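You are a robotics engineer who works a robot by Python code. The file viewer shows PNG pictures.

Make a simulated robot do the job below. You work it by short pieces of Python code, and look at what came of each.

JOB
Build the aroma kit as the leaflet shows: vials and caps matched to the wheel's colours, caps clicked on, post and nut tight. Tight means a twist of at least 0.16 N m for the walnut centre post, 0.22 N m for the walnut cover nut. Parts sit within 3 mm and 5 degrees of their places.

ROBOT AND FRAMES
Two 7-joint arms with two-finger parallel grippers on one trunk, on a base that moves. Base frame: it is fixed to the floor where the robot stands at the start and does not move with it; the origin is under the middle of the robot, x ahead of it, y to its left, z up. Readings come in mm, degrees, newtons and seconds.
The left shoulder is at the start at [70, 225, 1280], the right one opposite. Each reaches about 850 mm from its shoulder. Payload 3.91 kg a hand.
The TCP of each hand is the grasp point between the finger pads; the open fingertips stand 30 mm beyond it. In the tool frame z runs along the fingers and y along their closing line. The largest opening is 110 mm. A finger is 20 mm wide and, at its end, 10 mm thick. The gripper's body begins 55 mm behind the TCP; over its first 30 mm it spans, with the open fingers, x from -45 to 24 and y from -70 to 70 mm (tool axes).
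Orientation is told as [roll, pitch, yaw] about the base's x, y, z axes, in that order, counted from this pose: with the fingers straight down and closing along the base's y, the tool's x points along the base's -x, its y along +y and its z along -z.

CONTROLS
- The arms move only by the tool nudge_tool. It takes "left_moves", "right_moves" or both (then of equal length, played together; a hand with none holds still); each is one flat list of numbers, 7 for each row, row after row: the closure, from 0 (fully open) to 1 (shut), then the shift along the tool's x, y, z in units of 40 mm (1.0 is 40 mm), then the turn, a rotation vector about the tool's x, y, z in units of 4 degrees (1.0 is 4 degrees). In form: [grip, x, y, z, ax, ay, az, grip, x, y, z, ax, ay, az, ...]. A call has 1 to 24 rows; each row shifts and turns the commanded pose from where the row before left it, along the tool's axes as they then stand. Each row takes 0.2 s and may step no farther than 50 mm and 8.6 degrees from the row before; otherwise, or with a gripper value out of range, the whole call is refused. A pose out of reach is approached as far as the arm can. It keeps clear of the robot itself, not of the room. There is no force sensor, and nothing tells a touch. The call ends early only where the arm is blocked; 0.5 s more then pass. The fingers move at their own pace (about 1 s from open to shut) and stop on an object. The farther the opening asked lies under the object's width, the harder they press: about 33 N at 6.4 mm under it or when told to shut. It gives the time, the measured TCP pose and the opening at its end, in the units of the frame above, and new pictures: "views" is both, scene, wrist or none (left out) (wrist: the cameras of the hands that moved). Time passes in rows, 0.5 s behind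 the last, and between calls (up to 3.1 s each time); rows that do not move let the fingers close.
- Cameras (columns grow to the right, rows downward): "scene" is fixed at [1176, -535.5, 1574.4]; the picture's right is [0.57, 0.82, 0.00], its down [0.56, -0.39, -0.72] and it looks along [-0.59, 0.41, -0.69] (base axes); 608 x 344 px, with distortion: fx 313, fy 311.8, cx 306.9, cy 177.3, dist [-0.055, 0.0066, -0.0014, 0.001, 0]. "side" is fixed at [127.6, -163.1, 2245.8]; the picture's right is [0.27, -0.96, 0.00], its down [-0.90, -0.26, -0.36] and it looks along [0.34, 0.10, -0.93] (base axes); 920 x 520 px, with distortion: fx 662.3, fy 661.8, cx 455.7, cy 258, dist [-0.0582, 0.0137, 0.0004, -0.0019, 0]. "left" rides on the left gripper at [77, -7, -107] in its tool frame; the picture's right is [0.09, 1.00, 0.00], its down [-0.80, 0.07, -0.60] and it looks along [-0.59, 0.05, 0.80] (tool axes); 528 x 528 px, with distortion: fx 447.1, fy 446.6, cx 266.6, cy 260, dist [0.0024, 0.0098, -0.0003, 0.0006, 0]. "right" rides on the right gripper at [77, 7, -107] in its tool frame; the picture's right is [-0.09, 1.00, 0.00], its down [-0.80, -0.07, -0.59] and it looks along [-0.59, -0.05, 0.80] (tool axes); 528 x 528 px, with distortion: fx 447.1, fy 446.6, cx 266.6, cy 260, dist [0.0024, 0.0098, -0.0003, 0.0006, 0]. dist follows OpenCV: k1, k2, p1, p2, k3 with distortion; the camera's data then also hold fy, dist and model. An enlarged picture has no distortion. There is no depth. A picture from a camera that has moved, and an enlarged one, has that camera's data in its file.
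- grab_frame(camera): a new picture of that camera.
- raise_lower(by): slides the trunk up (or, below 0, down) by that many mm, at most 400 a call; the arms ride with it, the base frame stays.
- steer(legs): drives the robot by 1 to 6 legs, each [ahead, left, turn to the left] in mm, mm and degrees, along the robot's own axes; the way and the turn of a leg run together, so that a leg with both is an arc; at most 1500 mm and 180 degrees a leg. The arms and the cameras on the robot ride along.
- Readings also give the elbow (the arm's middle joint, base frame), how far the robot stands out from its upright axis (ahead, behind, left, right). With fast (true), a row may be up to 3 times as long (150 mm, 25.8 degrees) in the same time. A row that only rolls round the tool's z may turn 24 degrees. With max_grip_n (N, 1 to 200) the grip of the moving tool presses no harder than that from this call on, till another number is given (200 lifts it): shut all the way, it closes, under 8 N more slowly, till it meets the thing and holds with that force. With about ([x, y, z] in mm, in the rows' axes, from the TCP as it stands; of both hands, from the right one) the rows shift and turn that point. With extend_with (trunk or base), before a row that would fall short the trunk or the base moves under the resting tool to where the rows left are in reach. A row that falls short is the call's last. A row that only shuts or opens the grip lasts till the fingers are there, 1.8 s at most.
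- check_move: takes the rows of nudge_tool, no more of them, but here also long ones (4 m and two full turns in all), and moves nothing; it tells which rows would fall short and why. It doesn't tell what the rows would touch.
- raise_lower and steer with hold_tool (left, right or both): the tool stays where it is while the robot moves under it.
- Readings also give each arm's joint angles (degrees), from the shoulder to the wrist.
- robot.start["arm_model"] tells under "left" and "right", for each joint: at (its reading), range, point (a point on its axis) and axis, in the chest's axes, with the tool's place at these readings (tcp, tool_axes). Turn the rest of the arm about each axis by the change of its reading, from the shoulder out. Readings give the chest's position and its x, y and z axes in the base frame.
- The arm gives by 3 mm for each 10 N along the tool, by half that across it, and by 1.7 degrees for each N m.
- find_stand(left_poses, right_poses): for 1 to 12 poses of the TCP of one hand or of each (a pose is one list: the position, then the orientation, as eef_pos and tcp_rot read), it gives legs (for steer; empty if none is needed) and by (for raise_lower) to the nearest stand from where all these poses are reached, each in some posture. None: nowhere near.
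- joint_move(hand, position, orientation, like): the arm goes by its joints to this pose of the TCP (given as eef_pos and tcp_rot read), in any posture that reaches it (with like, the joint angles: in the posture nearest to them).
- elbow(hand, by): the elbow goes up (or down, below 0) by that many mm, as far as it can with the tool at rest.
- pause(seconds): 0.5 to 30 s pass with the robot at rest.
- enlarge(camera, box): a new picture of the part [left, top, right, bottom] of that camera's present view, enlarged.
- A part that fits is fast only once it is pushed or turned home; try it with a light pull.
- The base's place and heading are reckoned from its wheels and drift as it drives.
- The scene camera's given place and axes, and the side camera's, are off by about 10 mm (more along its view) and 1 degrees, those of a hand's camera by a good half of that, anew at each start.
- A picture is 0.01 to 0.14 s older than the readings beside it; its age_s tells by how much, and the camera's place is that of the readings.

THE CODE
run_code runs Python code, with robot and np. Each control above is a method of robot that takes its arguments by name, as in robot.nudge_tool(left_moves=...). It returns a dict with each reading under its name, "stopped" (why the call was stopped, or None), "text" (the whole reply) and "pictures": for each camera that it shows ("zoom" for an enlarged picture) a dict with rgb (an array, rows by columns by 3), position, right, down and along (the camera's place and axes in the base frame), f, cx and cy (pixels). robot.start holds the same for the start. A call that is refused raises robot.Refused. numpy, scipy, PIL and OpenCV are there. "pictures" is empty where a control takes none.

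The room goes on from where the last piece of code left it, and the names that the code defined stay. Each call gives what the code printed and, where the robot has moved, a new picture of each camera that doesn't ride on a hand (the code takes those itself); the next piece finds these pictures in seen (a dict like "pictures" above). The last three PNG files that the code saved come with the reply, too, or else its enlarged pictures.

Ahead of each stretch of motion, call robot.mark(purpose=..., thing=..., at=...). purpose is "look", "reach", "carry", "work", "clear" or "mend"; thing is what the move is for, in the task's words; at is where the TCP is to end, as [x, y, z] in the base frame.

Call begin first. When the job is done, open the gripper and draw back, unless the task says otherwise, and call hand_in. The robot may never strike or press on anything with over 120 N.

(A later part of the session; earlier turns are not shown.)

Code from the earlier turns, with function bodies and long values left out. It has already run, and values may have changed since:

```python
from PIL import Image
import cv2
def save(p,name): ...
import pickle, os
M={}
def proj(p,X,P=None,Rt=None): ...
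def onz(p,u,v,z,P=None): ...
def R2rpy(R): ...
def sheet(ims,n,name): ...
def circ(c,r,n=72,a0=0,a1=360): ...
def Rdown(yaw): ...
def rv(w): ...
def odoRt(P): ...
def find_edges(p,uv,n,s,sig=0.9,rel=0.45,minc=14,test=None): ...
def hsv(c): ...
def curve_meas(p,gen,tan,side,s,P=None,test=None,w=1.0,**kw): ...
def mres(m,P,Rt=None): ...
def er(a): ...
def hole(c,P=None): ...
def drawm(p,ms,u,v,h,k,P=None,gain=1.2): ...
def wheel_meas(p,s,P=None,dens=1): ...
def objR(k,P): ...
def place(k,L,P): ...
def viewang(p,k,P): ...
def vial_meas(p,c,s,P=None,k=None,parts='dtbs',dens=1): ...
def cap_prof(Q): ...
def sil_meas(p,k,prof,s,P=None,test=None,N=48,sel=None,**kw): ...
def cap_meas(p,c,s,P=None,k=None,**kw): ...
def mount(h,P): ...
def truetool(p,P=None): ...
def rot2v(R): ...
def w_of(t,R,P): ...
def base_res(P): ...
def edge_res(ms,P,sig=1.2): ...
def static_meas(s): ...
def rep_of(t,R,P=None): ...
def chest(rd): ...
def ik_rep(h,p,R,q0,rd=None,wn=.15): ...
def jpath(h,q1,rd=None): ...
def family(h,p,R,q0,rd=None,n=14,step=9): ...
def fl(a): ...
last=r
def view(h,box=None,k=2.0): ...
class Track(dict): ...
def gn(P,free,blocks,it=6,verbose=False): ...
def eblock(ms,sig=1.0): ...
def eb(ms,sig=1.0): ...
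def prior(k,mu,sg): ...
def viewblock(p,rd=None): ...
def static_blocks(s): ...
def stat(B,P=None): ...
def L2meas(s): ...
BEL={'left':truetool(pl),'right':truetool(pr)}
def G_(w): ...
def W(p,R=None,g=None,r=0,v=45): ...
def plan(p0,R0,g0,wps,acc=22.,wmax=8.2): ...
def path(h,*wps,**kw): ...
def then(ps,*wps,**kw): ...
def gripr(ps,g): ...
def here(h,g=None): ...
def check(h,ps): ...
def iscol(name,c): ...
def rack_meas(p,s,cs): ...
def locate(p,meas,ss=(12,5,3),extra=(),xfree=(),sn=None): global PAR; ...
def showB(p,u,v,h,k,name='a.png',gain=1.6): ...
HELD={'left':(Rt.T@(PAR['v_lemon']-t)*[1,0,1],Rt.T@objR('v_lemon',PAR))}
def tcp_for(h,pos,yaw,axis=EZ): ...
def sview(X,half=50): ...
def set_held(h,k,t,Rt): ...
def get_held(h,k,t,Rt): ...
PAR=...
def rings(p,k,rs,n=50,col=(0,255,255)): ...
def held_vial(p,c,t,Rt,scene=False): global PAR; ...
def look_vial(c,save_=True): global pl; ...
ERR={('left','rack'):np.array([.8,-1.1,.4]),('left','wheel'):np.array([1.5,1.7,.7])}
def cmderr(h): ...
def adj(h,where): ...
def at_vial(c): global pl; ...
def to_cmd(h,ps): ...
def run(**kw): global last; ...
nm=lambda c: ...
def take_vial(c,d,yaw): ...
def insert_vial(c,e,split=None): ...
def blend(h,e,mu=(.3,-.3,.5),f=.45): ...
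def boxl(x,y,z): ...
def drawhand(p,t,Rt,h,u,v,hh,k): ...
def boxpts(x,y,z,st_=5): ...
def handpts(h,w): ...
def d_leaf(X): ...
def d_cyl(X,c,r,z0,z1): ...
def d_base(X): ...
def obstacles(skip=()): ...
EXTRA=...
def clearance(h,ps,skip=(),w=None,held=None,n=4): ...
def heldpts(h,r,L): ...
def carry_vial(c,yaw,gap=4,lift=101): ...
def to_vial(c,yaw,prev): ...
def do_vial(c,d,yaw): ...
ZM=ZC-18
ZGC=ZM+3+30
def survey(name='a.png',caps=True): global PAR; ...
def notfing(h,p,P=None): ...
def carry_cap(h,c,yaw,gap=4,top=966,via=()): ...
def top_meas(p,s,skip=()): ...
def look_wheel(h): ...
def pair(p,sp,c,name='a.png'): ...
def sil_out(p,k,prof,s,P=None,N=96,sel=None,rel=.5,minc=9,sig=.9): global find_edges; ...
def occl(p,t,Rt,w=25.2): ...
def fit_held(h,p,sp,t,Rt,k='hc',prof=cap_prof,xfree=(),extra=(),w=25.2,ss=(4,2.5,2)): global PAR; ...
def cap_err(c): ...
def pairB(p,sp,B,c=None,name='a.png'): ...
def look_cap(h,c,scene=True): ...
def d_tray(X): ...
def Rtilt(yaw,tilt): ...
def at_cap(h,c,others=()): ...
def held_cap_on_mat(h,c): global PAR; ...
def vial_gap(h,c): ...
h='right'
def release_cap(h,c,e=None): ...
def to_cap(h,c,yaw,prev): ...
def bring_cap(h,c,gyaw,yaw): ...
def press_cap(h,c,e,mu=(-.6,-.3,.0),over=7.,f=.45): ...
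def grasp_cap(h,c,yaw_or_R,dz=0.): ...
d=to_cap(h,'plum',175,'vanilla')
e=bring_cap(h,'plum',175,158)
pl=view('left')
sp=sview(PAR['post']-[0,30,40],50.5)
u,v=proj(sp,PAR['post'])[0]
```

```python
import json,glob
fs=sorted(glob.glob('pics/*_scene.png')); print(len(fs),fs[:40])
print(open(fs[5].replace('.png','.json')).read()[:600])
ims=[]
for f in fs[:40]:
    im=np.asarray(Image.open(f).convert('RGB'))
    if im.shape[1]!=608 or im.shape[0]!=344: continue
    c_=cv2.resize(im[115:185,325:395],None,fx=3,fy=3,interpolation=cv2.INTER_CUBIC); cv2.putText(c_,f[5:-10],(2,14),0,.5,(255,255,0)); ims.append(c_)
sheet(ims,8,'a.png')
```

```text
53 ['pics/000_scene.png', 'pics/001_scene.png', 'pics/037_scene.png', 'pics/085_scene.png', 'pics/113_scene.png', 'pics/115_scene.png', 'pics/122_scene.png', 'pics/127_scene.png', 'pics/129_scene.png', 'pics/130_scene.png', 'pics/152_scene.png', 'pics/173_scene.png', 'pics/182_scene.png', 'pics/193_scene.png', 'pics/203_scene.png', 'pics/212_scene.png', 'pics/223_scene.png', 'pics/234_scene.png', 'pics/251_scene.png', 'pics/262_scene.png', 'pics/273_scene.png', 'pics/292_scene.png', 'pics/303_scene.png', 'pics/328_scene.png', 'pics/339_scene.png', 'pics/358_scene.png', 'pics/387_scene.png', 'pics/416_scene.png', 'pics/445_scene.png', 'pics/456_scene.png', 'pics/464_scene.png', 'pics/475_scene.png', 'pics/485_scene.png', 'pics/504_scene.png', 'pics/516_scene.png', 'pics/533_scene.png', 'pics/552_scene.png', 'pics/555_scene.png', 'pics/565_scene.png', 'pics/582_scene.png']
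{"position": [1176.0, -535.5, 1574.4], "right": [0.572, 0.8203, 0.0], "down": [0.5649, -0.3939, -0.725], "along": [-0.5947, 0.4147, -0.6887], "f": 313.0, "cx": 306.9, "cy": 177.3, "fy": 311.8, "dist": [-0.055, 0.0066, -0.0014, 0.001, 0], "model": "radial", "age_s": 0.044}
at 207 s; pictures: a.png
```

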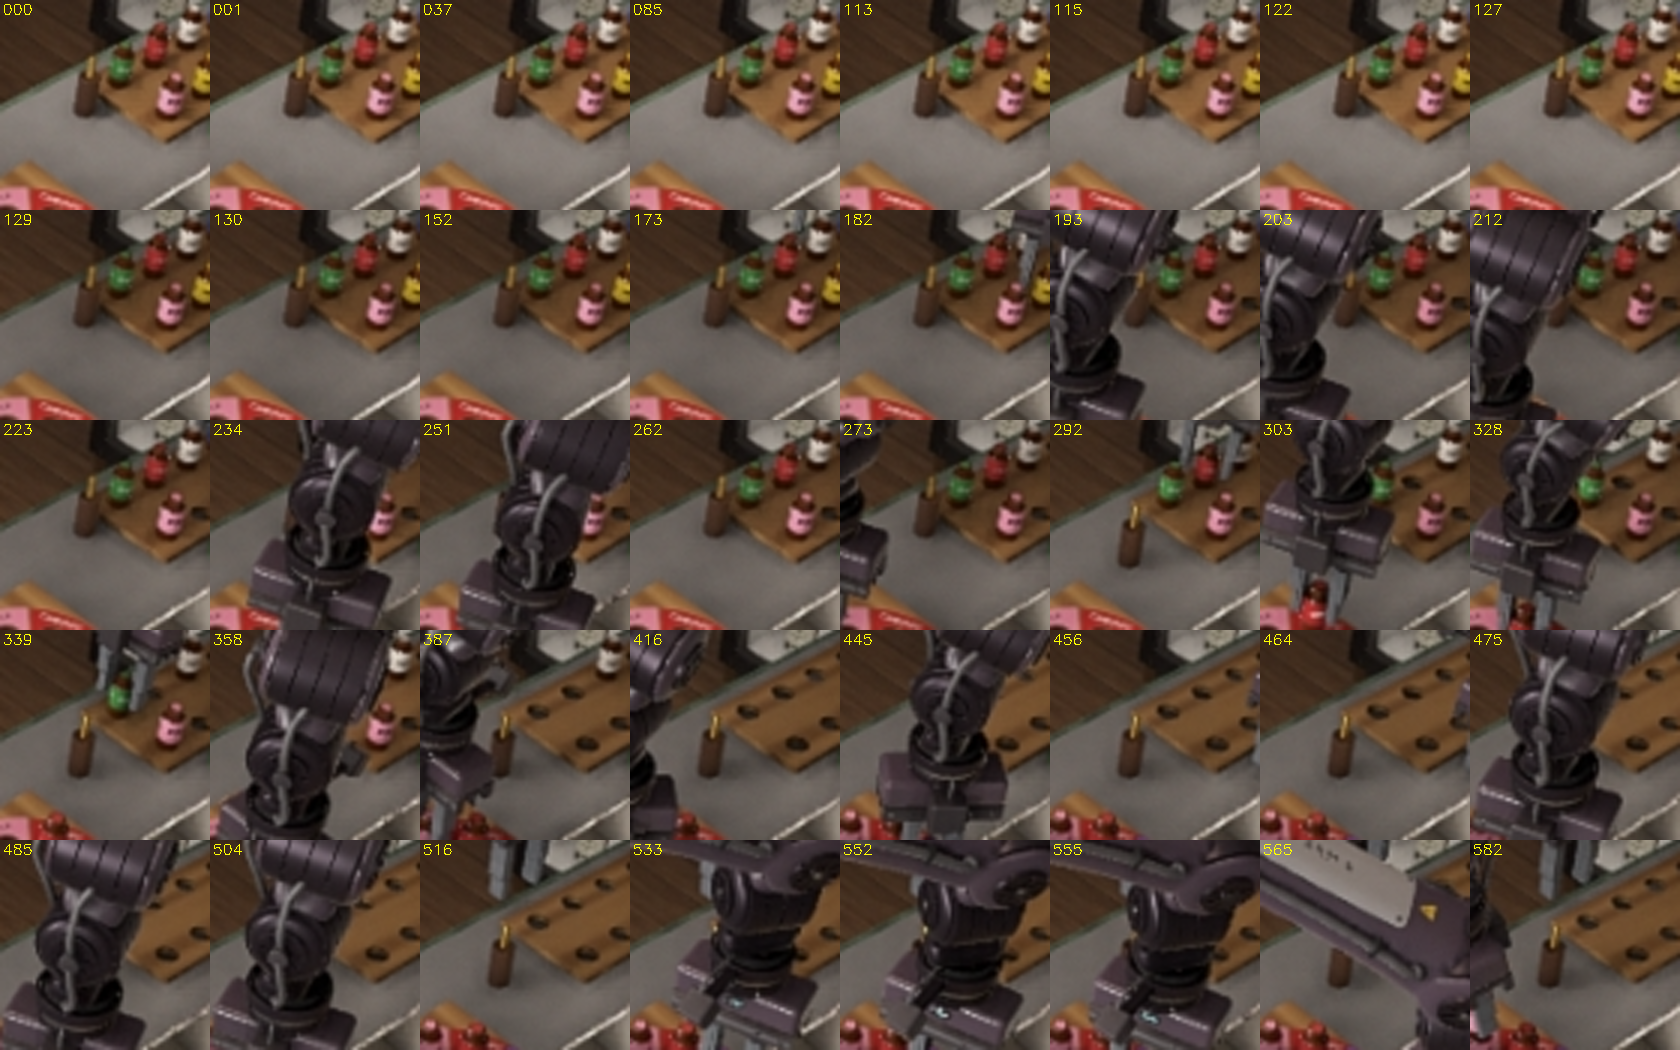

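```python
PAR['pdim']=np.array([13.,54.5,1.,4.,25.5])
def post_prof(Q):
    R,H,b=Q['pdim'][:3]; return np.array([[R-b,0],[R,-b],[R,-H+.7],[R-.7,-H]])
def stud_prof(Q):
    r,L=Q['pdim'][3:5]; return np.array([[r-1,L],[r,L-1],[r,0]])
PAR['po0']=np.r_[PAR['post'][:2],ZM+54.5]
for s_ in(4,2.5,2):
    B=[]
    for p in(M['scene'],M['side']):
        B+=eb(sil_out(p,'po0',post_prof,s_,rel=.8))+eb(sil_out(p,'po0',stud_prof,s_,rel=.8,N=48,sel=lambda X,uv,n:X[:,2]>PAR['po0'][2]+5))
    PAR,SD=gn(PAR,['po0','pdim'],B+[lambda P:np.array([(P['po0'][2]-P['pdim'][1]-ZM)/.1,(P['pdim'][2]-1)/.2])])
stat(B); print(PAR['po0'],PAR['pdim'],SD)
ms=[m for b in B for m in b.ms]
ims=[drawm(p,ms,*proj(p,PAR['po0']-[0,0,15])[0],75,4,gain=1.6) for p in(M['scene'],M['side'])]
PAR['po']=np.r_[584.7,78.4,PAR['po0'][2]]; t,Rt=truetool(pl)
for s_ in(10,5,3):
    B=eb(sil_out(pl,'po',post_prof,s_,rel=.8,sel=occl(pl,t,Rt,42.4))); PAR,SD=gn(PAR,['po'],B+[prior('po',PAR['po'],[5,5,.05])])
stat(B); print(PAR['po'])
ims.append(drawm(pl,[m for b in B for m in b.ms],350,380,120,2.5,gain=1.6)); sheet(ims,3,'a.png')
```

```text
n 92 med 0.14 inl 0.97;  n 33 med 0.46 inl 0.64;  n 92 med 0.12 inl 0.97;  n 31 med 0.16 inl 0.94;
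[546.31 125.68 885.51] [13.39 54.18  1.01  3.82 27.33] {'po0': array([0.05, 0.05, 0.28]), 'pdim': array([0.04, 0.29, 0.2 , 0.07, 0.41])}
  n 5 med 0.08 inl 0.6;
[584.37  79.04 885.51]
at 207 s; pictures: a.png
```

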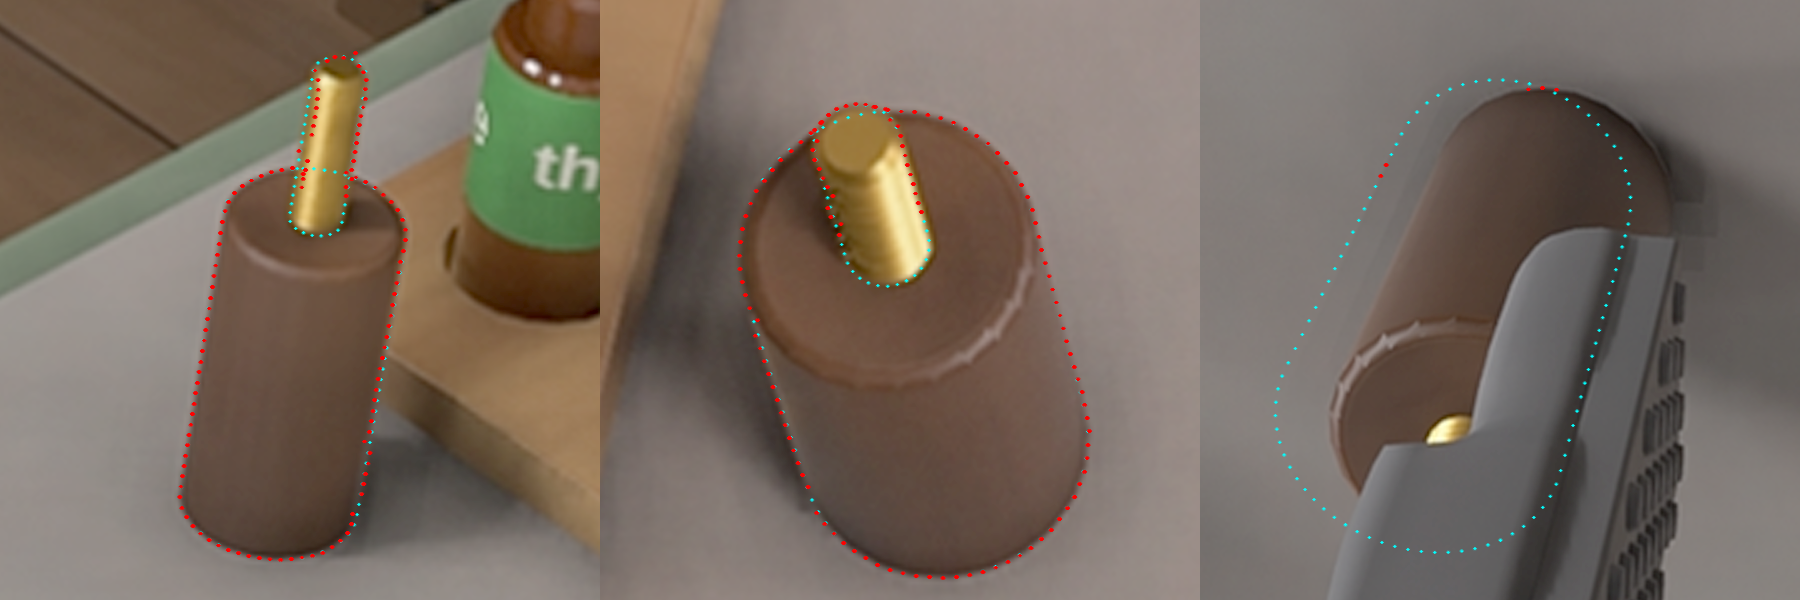

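```python
PAR['po']=np.r_[585.5,83.7,PAR['po0'][2]]
for s_ in(8,5,3):
    B=eb(sil_out(pl,'po',post_prof,s_,rel=.8,minc=5,sel=occl(pl,t,Rt,42.4))); PAR,SD=gn(PAR,['po'],B+[prior('po',PAR['po'],[5,5,.05])])
stat(B); print(PAR['po'],PAR['po']-PAR['po0'])
Image.fromarray(drawm(pl,[m for b in B for m in b.ms],350,380,120,2.5,gain=1.6)).save('a.png')
```

```text
n 45 med 0.47 inl 0.67;
[584.56  84.33 885.51] [ 38.25 -41.35  -0.  ]
at 207 s; pictures: a.png
```

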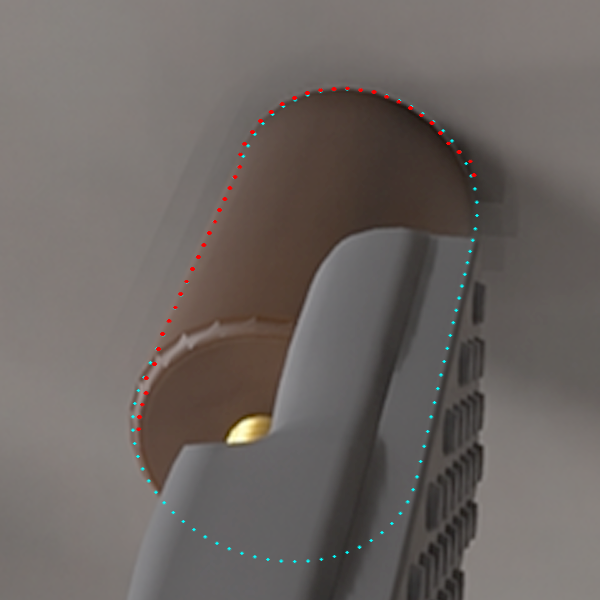

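```python
BEL['left']=truetool(pl); BEL['left']=(BEL['left'][0]+[0,0,.7],BEL['left'][1])
PAR['post']=PAR['po']+[0,0,27]; EXTRA['post']=lambda X:np.minimum(d_cyl(X,PAR['po'],13.5,830,886),d_cyl(X,PAR['po'],4,830,913))
release_cap('right','plum',np.array([.4,-.7,0]))
t=BEL['right'][0]; v=np.r_[PAR['knob'][:2],925]
psr=path('right',W(t+[0,0,14],v=20),W(np.r_[t[:2],972],r=18,v=30),W(np.r_[v[:2],965],135,G_(46),r=30),W(v,v=18))
clearance('right',psr,skip=('mat','pv_plum')); check('right',psr)
ZP=PAR['po'][2]+4
v=np.r_[PAR['po'][:2],ZP+14]
psl=path('left',W(np.r_[v[:2],955],8,r=10,v=20),W(v,v=16)); clearance('left',psl,skip=('mat',)); check('left',psl)
psl=here('left')*(len(psr)-len(psl))+psl
robot.mark(purpose='reach',thing='walnut centre post',at=fl(v-[0,0,14])); run(left=psl,right=psr)
def post_meas(p,k,s,t,Rt,w):
    oc=occl(p,t,Rt,w); return eb(sil_out(p,k,post_prof,s,rel=.8,minc=6,sel=oc))+eb(sil_out(p,k,stud_prof,s,rel=.8,N=48,sel=lambda X,uv,n:oc(X,uv,n)&(X[:,2]>PAR[k][2]+5)))
pl=view('left'); t,Rt=truetool(pl); sp=sview(PAR['po'])
for s_ in(4,2.5):
    Bs=post_meas(sp,'po',s_,t,Rt,42); PAR,SD=gn(PAR,['po'],Bs+[prior('po',PAR['po'],[5,5,.05])])
stat(Bs); print(PAR['po'])
t,Rt=locate(pl,lambda s:post_meas(pl,'po',s,*truetool(pl),42),ss=(12,6,3,2),sn=np.array([1.2,1.2,.7,.08,.08,.08])); BEL['left']=(t,Rt)
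print('post in tool',Rt.T@(PAR['po']-t),cmderr('left'))
sheet([drawm(pl,[m for b in pl['B'] for m in b.ms],540,420,200,2,gain=1.8),drawm(sp,[m for b in Bs for m in b.ms],*proj(sp,PAR['po']-[0,0,10])[0],80,5,gain=1.8)],2,'a.png')
```

```text
right t 207.8 rows 3 read [736.2 -36.3 928. ] -aim [1.1 1.8 0.9] [-0.2 -0.1 -0.1] w 41.7 q [  67   12 -104   80  -67  -19    9] chest z 1422.4
  clear: [(('fing', 'pv_cherry'), (16.5, [735.0, -38.0, 938.0])), (('fing', 'pv_blue'), (20.8, [735.0, -38.0, 938.0])), (('fing', 'pv_lemon'), (21.8, [723.0, -161.0, 969.0])), (('fing', 'pv_vanilla'), (23.0, [727.0, -117.0, 970.0]))]
  clear: [(('fing', 'post'), (7.5, [585.0, 84.0, 913.0])), (('body', 'post'), (45.5, [585.0, 84.0, 904.0])), (('fing', 'base'), (65.6, [585.0, 84.0, 904.0])), (('body', 'pv_cherry'), (100.0, [585.0, 84.0, 904.0]))]
left t 211.1 rows 11 read [586.8  80.9 902.9] -aim [ 2.3 -3.4 -0.6] [0.2 0.3 0.2] w 42.4 q [  62   38 -112  109  -58  -34  154] chest z 1419.4
right t 211.1 rows 11 read [ 708.6 -308.5  926. ] -aim [0.5 2.  1. ] [ 0.   0.  -0.1] w 45.9 q [  65   62 -108  108  -54  -23    6] chest z 1419.4
L75 cam-tool [586.01  82.07 901.69] [0.12 0.36 8.34] | read-cam [ 0.81 -1.12  1.21] [ 0.09 -0.04 -0.11] | cam-cmd [ 1.53 -0.45 -1.26] [-0.17  0.1   0.26] w 42.4
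  n 60 med 0.24 inl 0.87;  n 19 med 0.18 inl 1.0;
[584.57  83.55 885.5 ]
  n 92 med 0.38 inl 0.9;  n 33 med 0.54 inl 0.91;
L75 n [-0.18 -0.44  0.63 -0.02  0.04 -0.  ] sd [0.25 0.16 0.15 0.04 0.07 0.08] 
  tool [585.75  81.59 902.26] [0.11 0.4  8.33]  -bel [ 1.19 -2.74 -1.25] [0.05 0.41 0.33]
post in tool [ 0.77  2.08 16.76] [ 1.27 -0.93 -0.7 ]
at 211 s; pictures: scene, side, a.png
```

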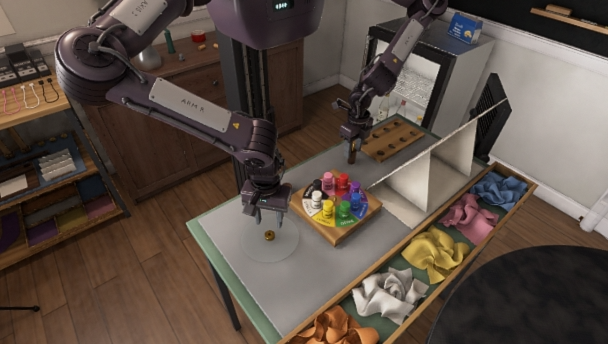

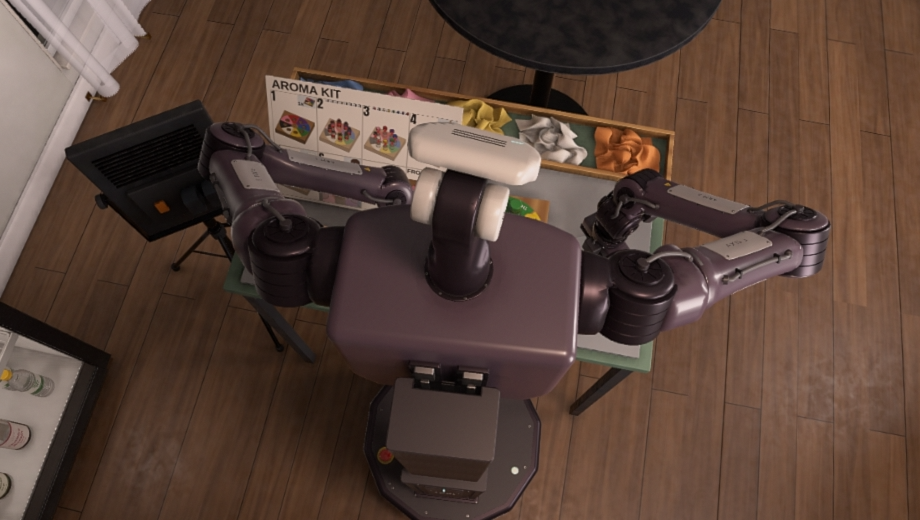

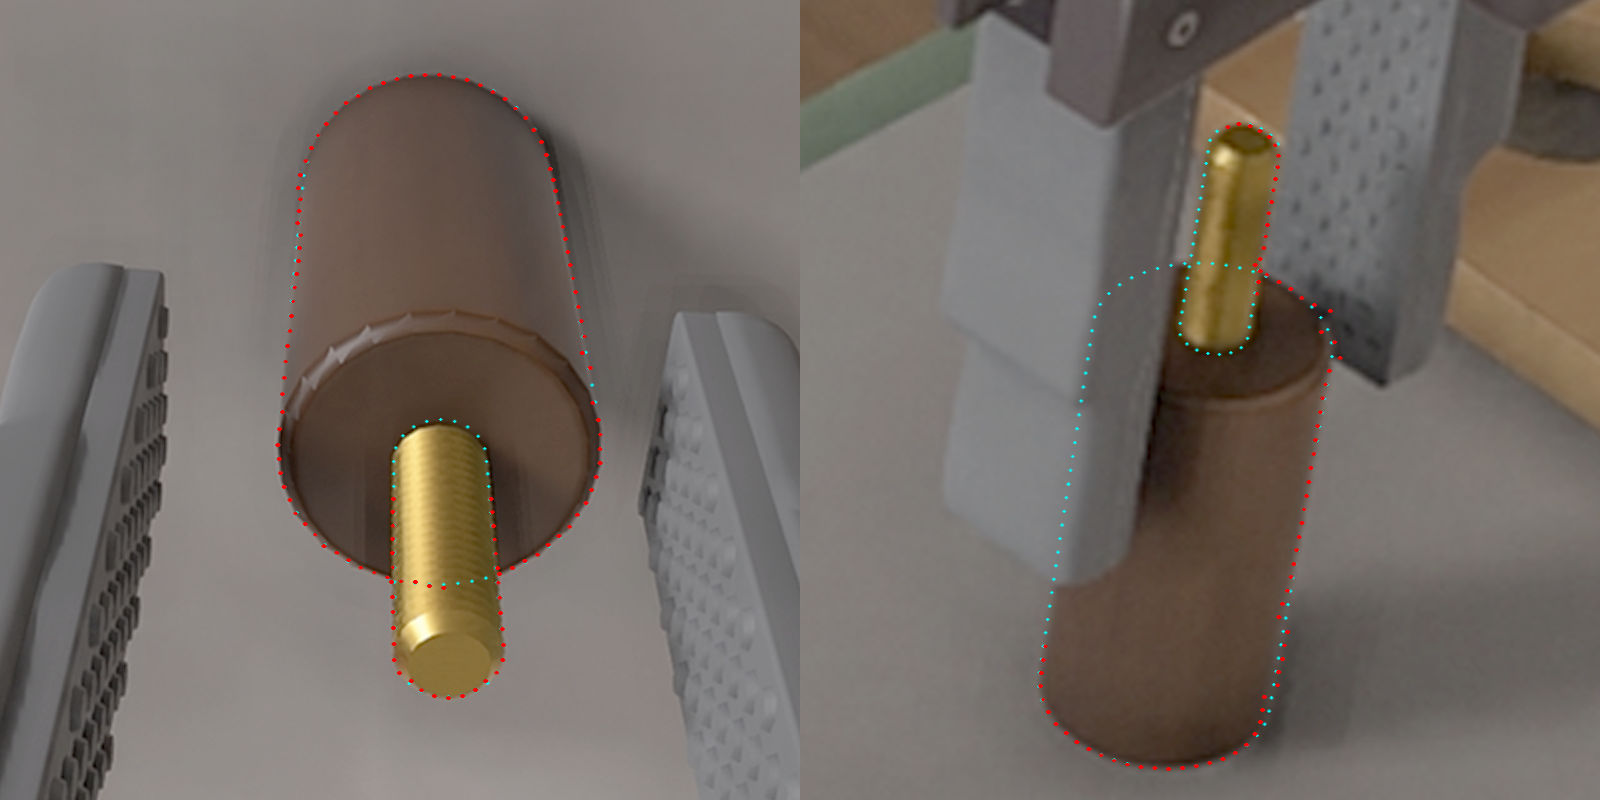

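```python
print(EXTRA.keys(), list(M.keys())[-5:])
pl=M[[k for k in M if k.startswith('L')][-1]]
save(pl,'a.png')
sp=sview([680,-100,870],130); save(sp,'b.png')
```

```text
dict_keys(['post', 'nut', 'cover', 'tray', 'plate']) ['R71', 'R72', 'R73', 'L74', 'L75']
at 211 s; pictures: a.png, b.png
```

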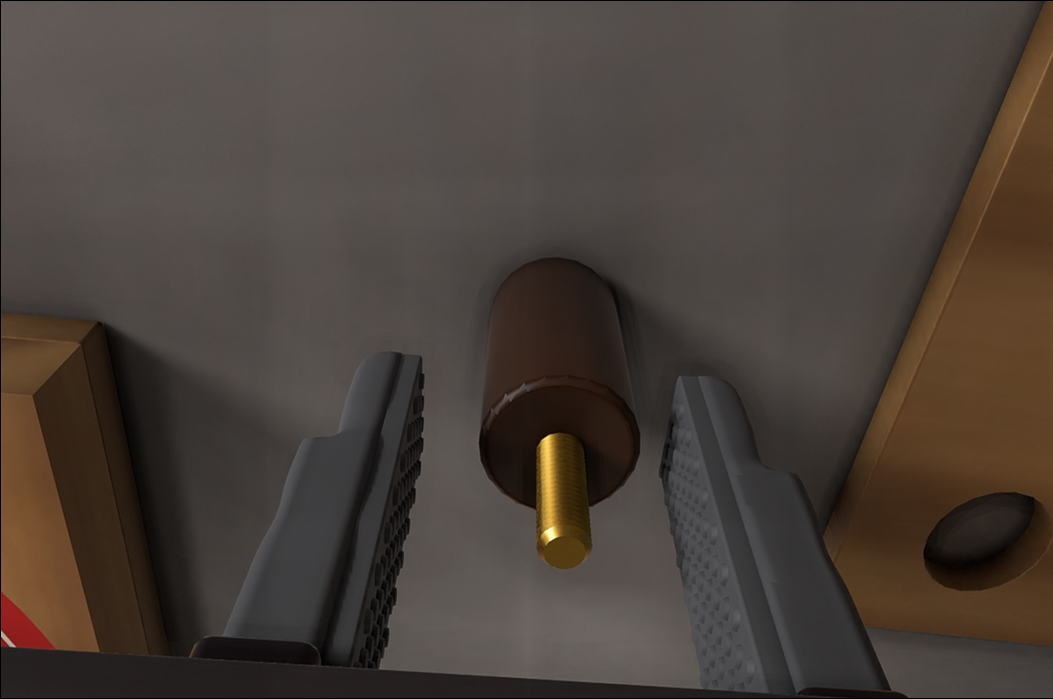

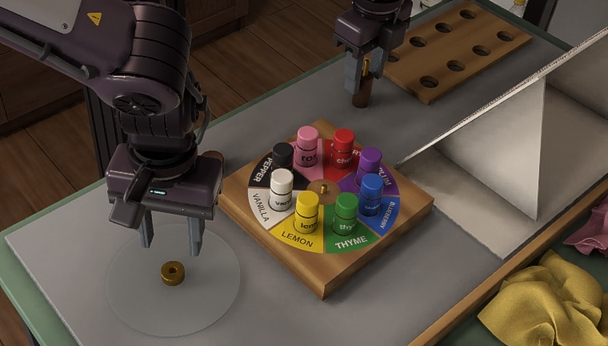

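```python
h='left'; ZP=889.5
T=np.r_[PAR['po'][:2],ZP]
aim=T+.4*(cmderr(h)-np.array([.3,0,.5]))
robot.mark(purpose='reach',thing='walnut centre post',at=[float(x) for x in T])
ps=path(h,W(aim,8.,v=15)); print(len(ps))
run(left=ps)
p=view(h); t,Rt=truetool(p)
BEL[h]=(T.copy(),Rdown(8.))
t,Rt=locate(p,lambda s:post_meas(p,'po',s,t,Rt,42),ss=(12,6,3))
print('post in tool',Rt.T@(PAR['po']-t))
u,v=proj(p,PAR['po'])[0]
sheet([drawm(p,[m for b in p['B'] for m in b.ms],u,v,220,2)],1,'a.png')
```

```text
2
left t 211.8 rows 2 read [585.4  82.8 889.7] -aim [ 0.5 -0.4  0.7] [-0.1 -0.1 -0.2] w 42.4 q [  60   38 -113  107  -55  -34  151] chest z 1419.4
L76 cam-tool [584.47  82.97 889.13] [-0.21  0.15  7.75] | read-cam [ 0.96 -0.21  0.57] [ 0.14 -0.23  0.07] | cam-cmd [ 0.79 -1.14 -0.59] [-0.41  0.27  0.01] w 42.4
  n 94 med 0.34 inl 0.89;  n 34 med 0.61 inl 0.82;
L76 n [ 0.39  0.71  0.56 -0.01  0.03  0.01] sd [0.33 0.23 0.13 0.05 0.1  0.15] 
  tool [584.82  83.66 889.65] [-0.21  0.18  7.76]  -bel [0.25 0.11 0.15] [-0.24  0.15 -0.24]
post in tool [ 0.25 -0.06  4.15]
at 212 s; pictures: scene, side, a.png
```

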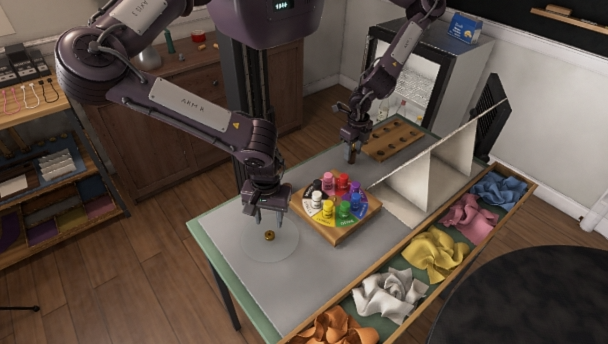

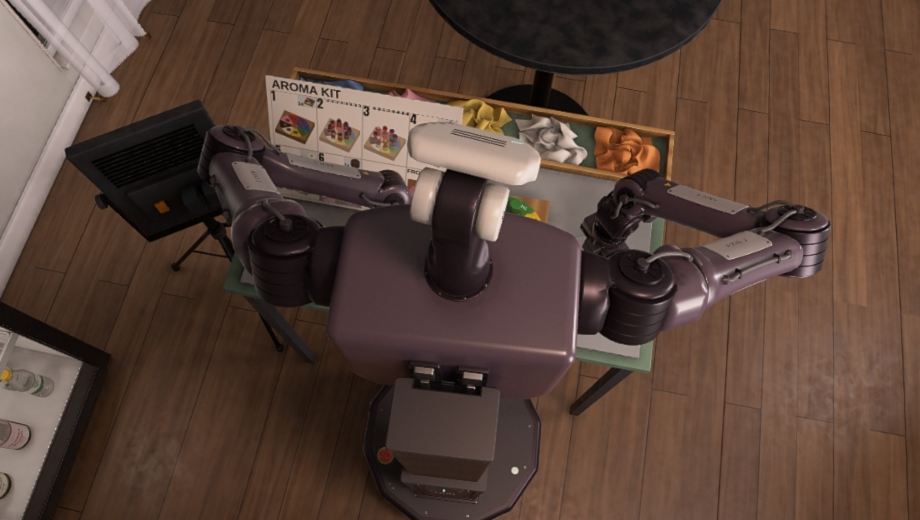

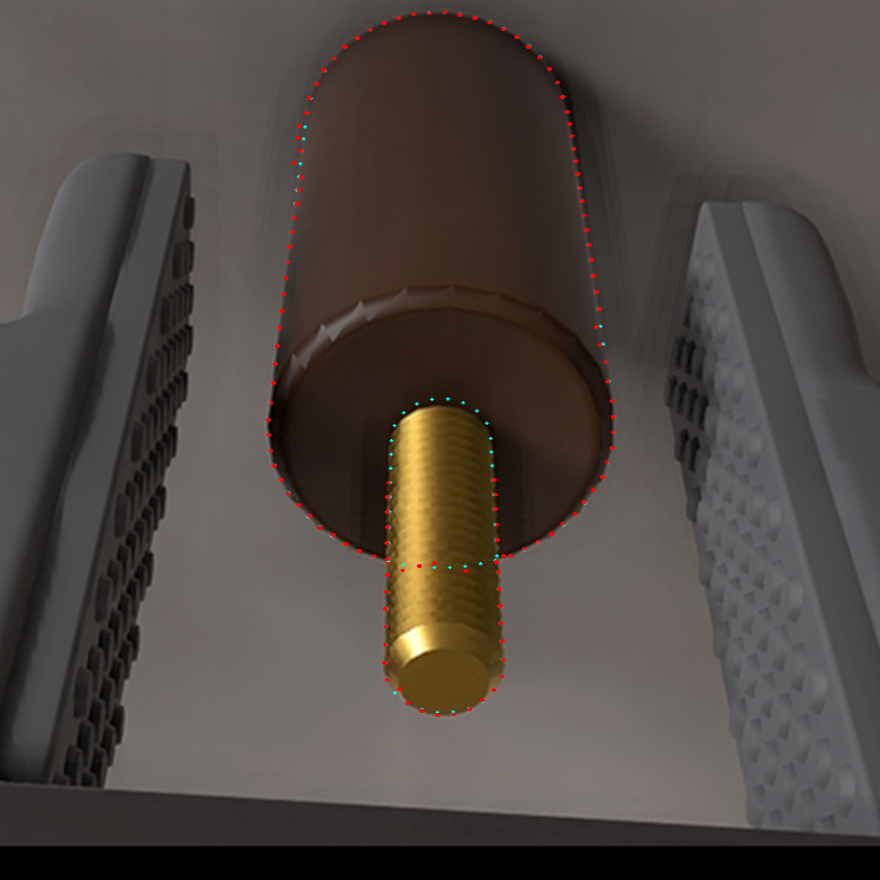

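```python
h='left'; BEL[h]=(t,Rt); PAR['tpo']=np.zeros(2); get_held(h,'po',t,Rt); print(HELD[h][0])
hub=PAR['wheel'][:3].copy()
YS=10.
Th,Rh=tcp_for(h,[hub[0],hub[1],887+54.2],YS); print(Th,R2rpy(Rh))
ps=here(h,1.0)
ps=then(ps,W([t[0],t[1],1003],None,r=45,v=35),W([Th[0],Th[1],1003],Rh,r=22),W(Th,Rh,v=22))
print(len(ps))
hp=HELD[h][0]+np.concatenate([circ([0,0,-z],13.4,16) for z in np.linspace(0,54.2,8)])@HELD[h][1].T
clearance(h,ps[3:],skip=('post','mat'),held=hp,n=6)
check(h,ps)
for p_,R_,g_ in ps: print(p_.round(0),end=' ')
```

```text
[ 0.25 -0.06  4.15]
[719.43 -95.81 945.35] [-0.21  0.18 10.  ]
13
  clear: [(('fing', 'pv_lemon'), (19.9, [719.0, -96.0, 945.0])), (('fing', 'pv_plum'), (19.9, [719.0, -96.0, 945.0])), (('fing', 'pv_vanilla'), (20.0, [719.0, -96.0, 945.0])), (('fing', 'pv_cherry'), (20.1, [719.0, -96.0, 945.0])), (('held', 'base'), (21.1, [719.0, -96.0, 945.0])), (('held', 'pv_cherry'), (27.7, [698.0, -67.0, 1003.0]))]
[585.  84. 890.] [585.  84. 900.] [585.  84. 930.] [585.  83. 965.] [594.  72. 995.] [ 618.   39. 1003.] [ 645.    4. 1003.] [ 671.  -32. 1003.] [ 698.  -67. 1003.] [716. -91. 998.] [719. -96. 977.] [719. -96. 956.] [719. -96. 945.]
at 212 s; pictures: scene, side
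```

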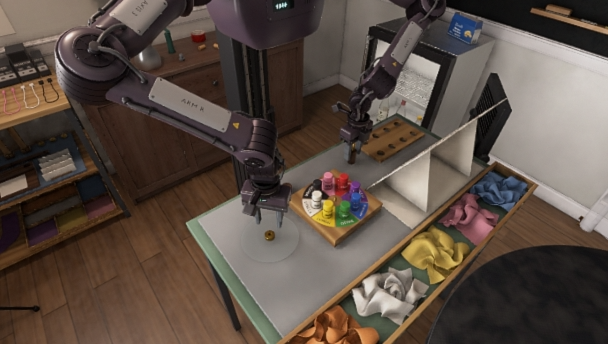

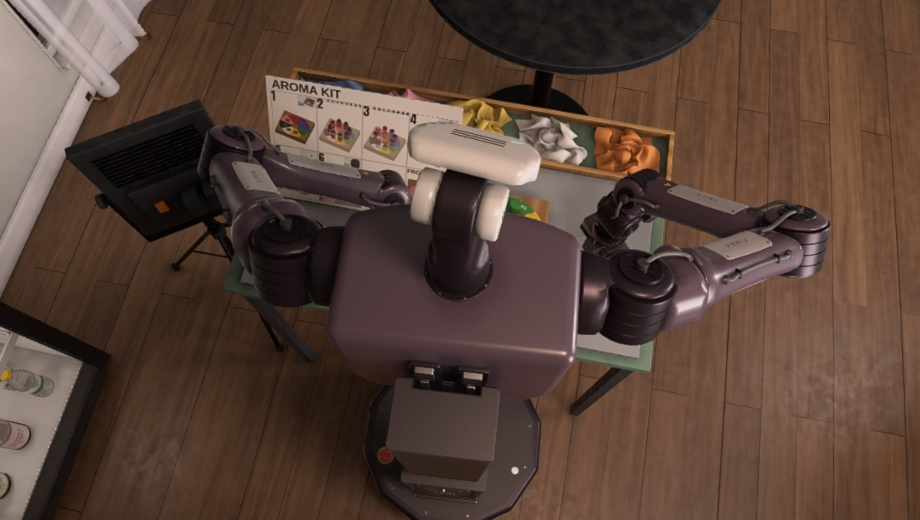

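```python
robot.mark(purpose='carry',thing='walnut centre post to the centre stud',at=[float(x) for x in Th])
run(left=ps)
p,t,Rt=look_wheel(h)
sp=sview(PAR['wheel'][:3]+[0,0,30],50.5)
def fit_post(p,t,Rt,w=25.):
    global PAR
    set_held('left','hp',t,Rt); mu,mt=PAR['hp'].copy(),PAR['thp'].copy()
    for s_ in(6,3,2):
        B=post_meas(p,'hp',s_,t,Rt,w)
        PAR,SD=gn(PAR,['hp','thp'],B+[prior('hp',mu,[1,1,.5]),prior('thp',mt,.3)])
    stat(B); get_held('left','hp',t,Rt); 
    bot=PAR['hp']-objR('hp',PAR)[:,2]*PAR['pdim'][1]
    print('  in tool',HELD['left'][0],'sd',SD['hp'],'tilt',PAR['thp'],'bottom-hub',bot-PAR['wheel'][:3]); return B
B=fit_post(p,t,Rt)
save(p,'a.png'); save(sp,'b.png')
```

```text
left t 215.9 rows 13 read [719.2 -94.8 947.9] -aim [-0.2  1.   2.6] [ 0.2 -0.4 -0.1] w 25.7 q [  68    1 -104   77  -71  -18  166] chest z 1420.4
L77 cam-tool [718.66 -95.19 948.29] [-0.24 -0.2   9.92] | read-cam [ 0.52  0.41 -0.39] [0.14 0.02 0.01] | cam-cmd [0.36 0.16 2.87] [-0.39 -0.08 -0.06] w 25.7
  n 267 med 0.2 inl 0.96;
L77 n [ 0.47  0.22 -0.97  0.05 -0.07  0.05] sd [0.21 0.19 0.1  0.05 0.06 0.02] 
  tool [719.24 -94.81 947.43] [-0.2  -0.27  9.97]  -bel [-0.19  0.99  2.08] [ 0.09 -0.44 -0.03]
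  cmderr [0.95 0.54 2.01]
  n 48 med 0.58 inl 0.79;  n 32 med 0.44 inl 0.81;
  in tool [ 0.55 -0.09  3.93] sd [0.24 0.07 0.29] tilt [ 0.25 -0.41] bottom-hub [-0.06  1.15 23.42]
at 216 s; pictures: scene, side, a.png, b.png
```

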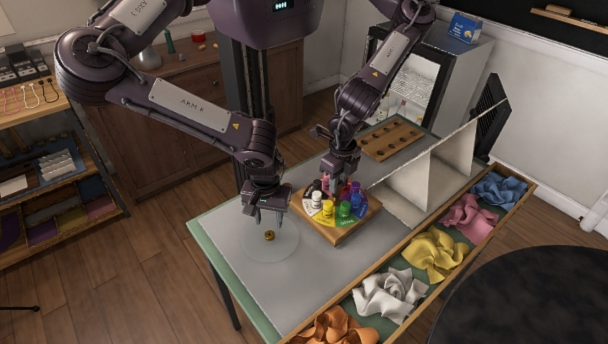

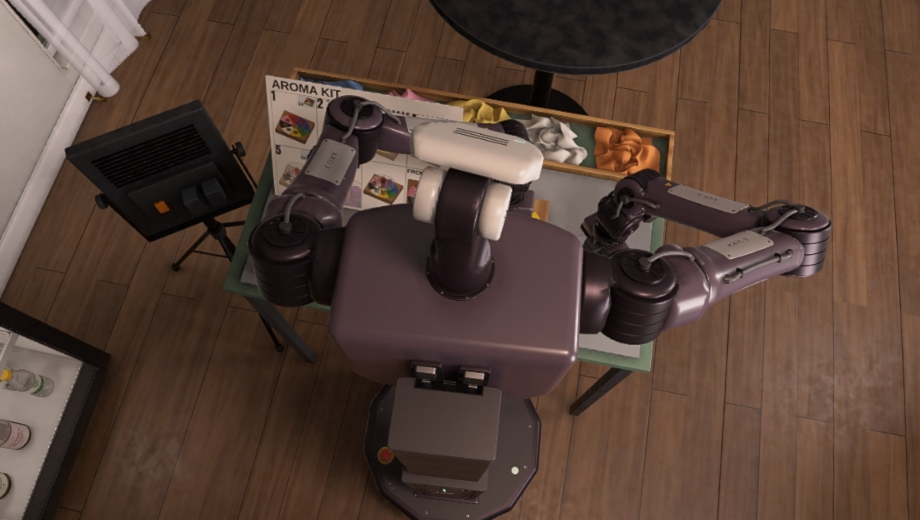

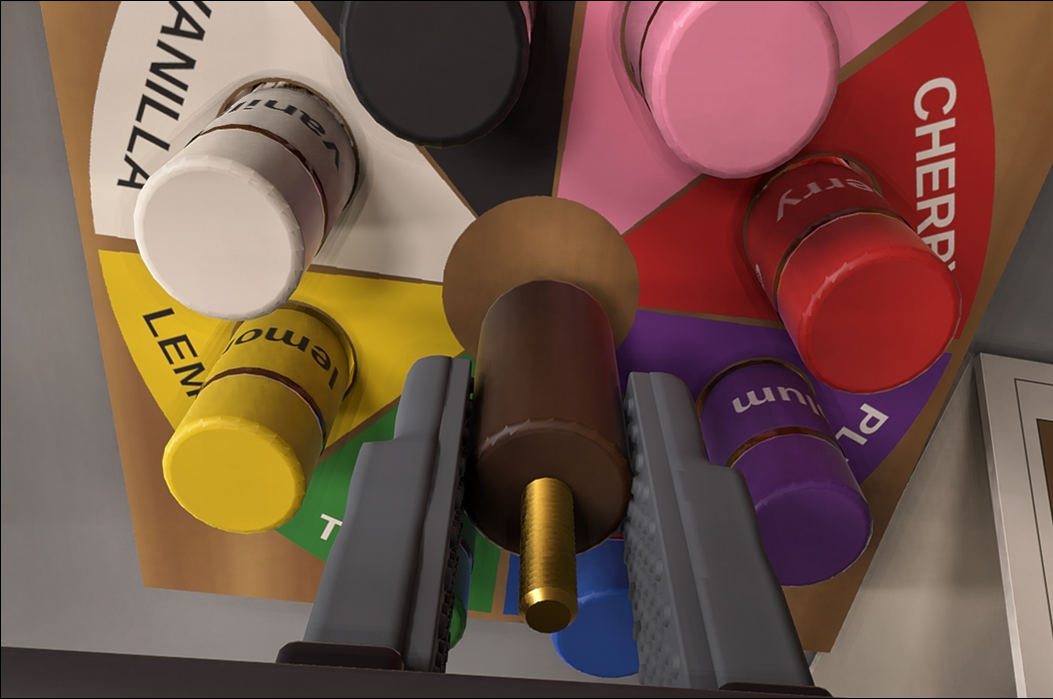

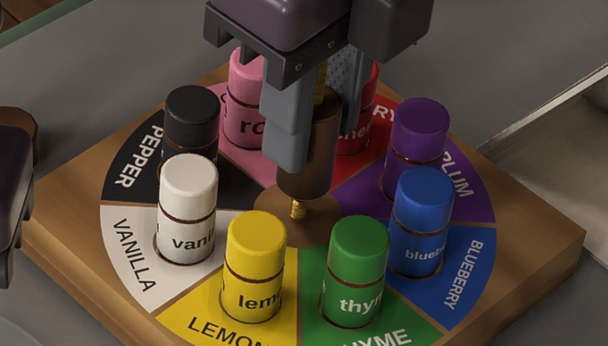

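```python
h='left'; hub=PAR['wheel'][:3].copy()
T,R=tcp_for(h,[hub[0],hub[1],hub[2]+8.5+54.18],YS); print(T,R2rpy(R))
aim=T+.4*(cmderr(h)-np.array([.3,0,1.]))
robot.mark(purpose='carry',thing='walnut centre post onto the centre stud',at=[float(x) for x in T])
ps=path(h,W(aim+[0,0,7],R,r=3,v=10),W(aim,R,v=6)); print(len(ps))
run(left=ps)
p,t,Rt=look_wheel(h); B=fit_post(p,t,Rt)
sp=sview(PAR['wheel'][:3]+[0,0,30],50.5)
save(p,'a.png'); save(sp,'b.png')
```

```text
[719.72 -95.71 932.5 ] [-0.37  0.18 10.  ]
3
left t 216.8 rows 3 read [721.3 -95.8 933. ] -aim [ 1.3 -0.3  0.1] [ 0.3  0.4 -0.1] w 25.7 q [  67   -1 -105   73  -69  -18  163] chest z 1420.4
L78 cam-tool [719.88 -96.58 932.36] [-0.13  0.5  10.04] | read-cam [1.39 0.78 0.64] [ 0.13  0.02 -0.12] | cam-cmd [ 0.85 -0.54  1.47] [-0.15  0.21  0.03] w 25.7
  n 270 med 0.23 inl 0.94;
L78 n [ 0.51  0.23 -0.    0.01 -0.03 -0.05] sd [0.16 0.15 0.09 0.04 0.05 0.02] 
  tool [720.48 -96.38 932.41] [-0.12  0.47  9.99]  -bel [ 0.5  -0.89 -0.5 ] [ 0.2   0.33 -0.01]
  cmderr [ 1.45 -0.34  1.51]
  n 47 med 0.48 inl 0.77;  n 34 med 0.45 inl 0.79;
  in tool [ 0.65 -0.12  3.65] sd [0.23 0.07 0.29] tilt [0.21 0.27] bottom-hub [ 0.39 -0.5   8.69]
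at 217 s; pictures: scene, side, a.png, b.png
```

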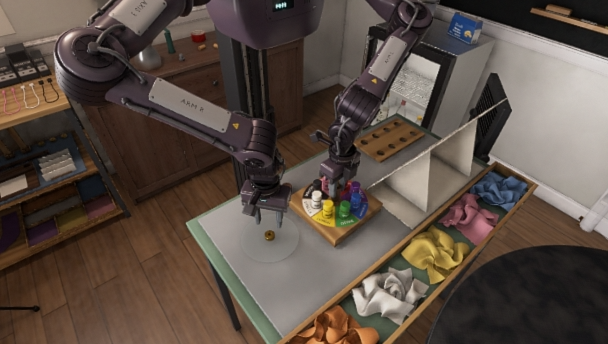

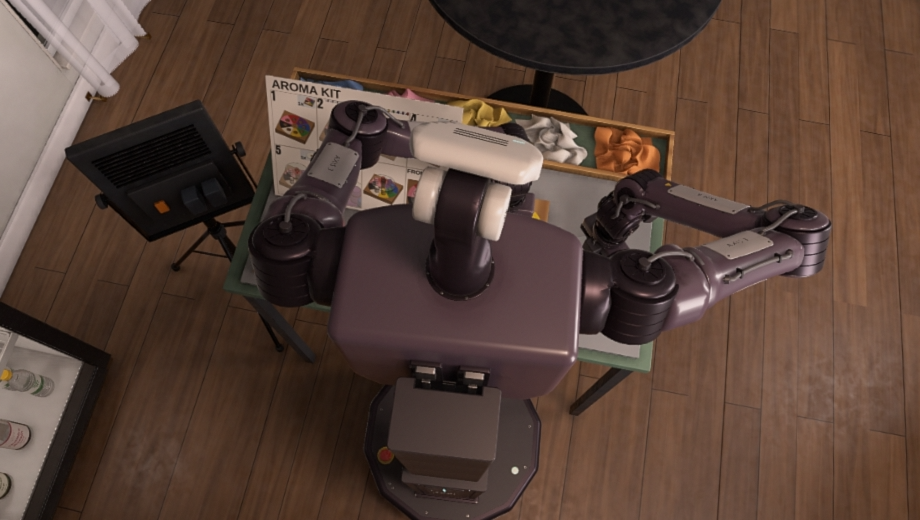

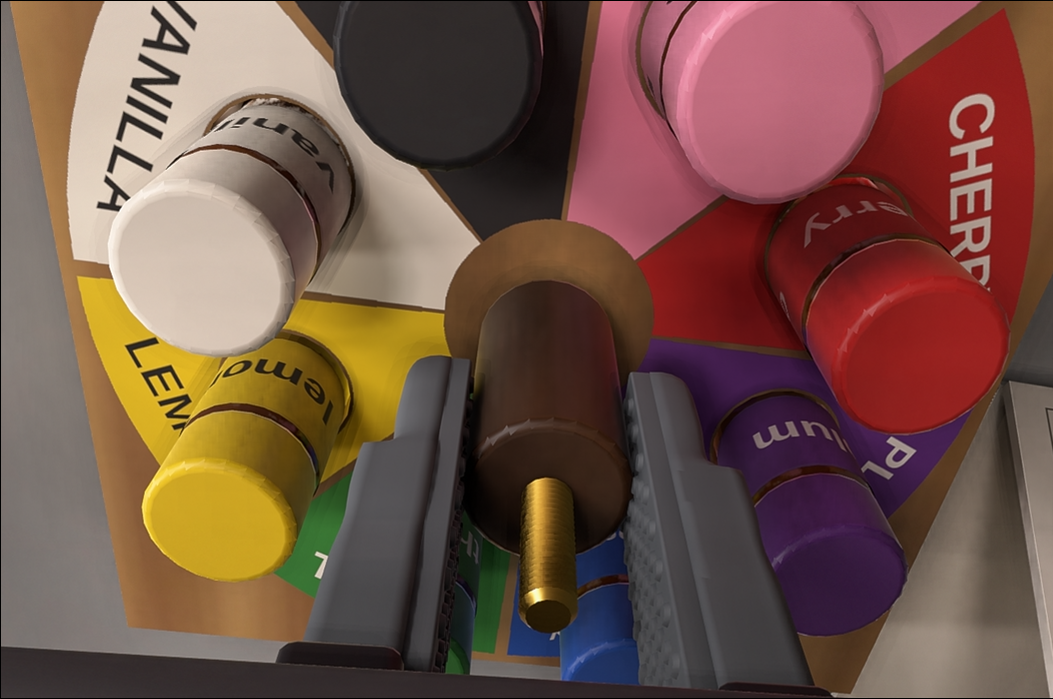

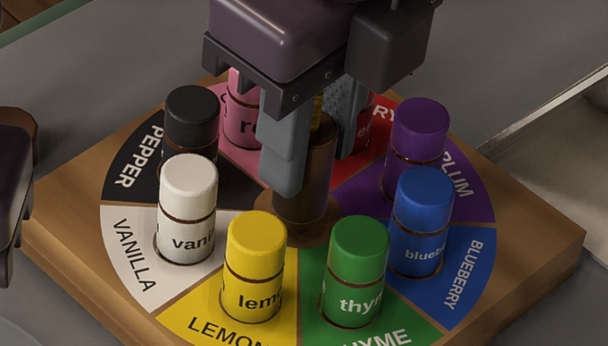

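```python
h='left'
T,R=tcp_for(h,[hub[0],hub[1],hub[2]+0.5+54.18],YS); print(T,R2rpy(R))
aim=T+.3*(cmderr(h)-np.array([.3,0,1.]))
robot.mark(purpose='carry',thing='walnut centre post down onto the centre stud',at=[float(x) for x in T])
ps=path(h,W(aim,R,v=4)); print(len(ps))
run(left=ps)
p,t,Rt=look_wheel(h); B=fit_post(p,t,Rt)
sp=sview(PAR['wheel'][:3]+[0,0,30],50.5)
save(p,'a.png'); save(sp,'b.png'); print(last['text'])
```

```text
[719.81 -95.67 924.23] [-0.38  0.24 10.  ]
3
left t 217.7 rows 3 read [720.5 -95.3 929.2] -aim [0.3 0.5 4.8] [-0.  -0.  -0.2] w 25.7 q [  66    0 -105   73  -68  -18  163] chest z 1420.6
L79 cam-tool [718.38 -96.02 928.36] [-0.4   0.25  9.93] | read-cam [2.1  0.73 0.84] [ 0.01 -0.05 -0.11] | cam-cmd [-0.33 -0.6   5.5 ] [-0.17  0.19 -0.09] w 25.7
  n 260 med 0.26 inl 0.91;
L79 n [ 0.77  0.15  0.35  0.04 -0.12  0.04] sd [0.16 0.15 0.09 0.04 0.05 0.02] 
  tool [719.35 -95.74 928.89] [-0.38  0.13  9.98]  -bel [-0.8   0.04  4.51] [ 0.01 -0.1  -0.02]
  cmderr [ 0.64 -0.31  6.02]
  n 47 med 0.46 inl 0.83;  n 34 med 0.41 inl 0.76;
  in tool [ 0.65 -0.12  3.64] sd [0.23 0.07 0.3 ] tilt [ 0.11 -0.45] bottom-hub [-0.03  0.04  5.18]
t: 217.7
left_eef_pos: [722.6, -93.4, 929.2]
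left_tcp_rot: [-0.4, 0.2, 10.1]
left_width: 25.7
left_joint angles: [66.2, -0.4, -104.9, 72.9, -68.5, -18.4, 162.8]
left_elbow: [628.3, 161.6, 1295.8]
right_eef_pos: [709.7, -306.8, 926.4]
right_tcp_rot: [0.0, 0.0, 135.2]
right_width: 45.9
right_joint angles: [64.8, 62.0, -108.1, 108.5, -53.8, -23.1, 6.0]
right_elbow: [622.0, -534.1, 1347.2]
left joints allow a turn about the tool's z of: [360.0, -30.0]
trunk travel left (down, up): [-915.0, 25.0]
robot x, y, heading: [328.5, -98.0, 10.2]
stands out: [468.0, 265.0, 281.0, 557.0]
chest position: [334.6, -99.5, 1420.6]
chest axes: [[0.9839, 0.179, -0.0029], [-0.179, 0.9839, 0.0015], [0.0031, -0.001, 1.0]]
at 218 s; pictures: scene, side, a.png, b.png
```

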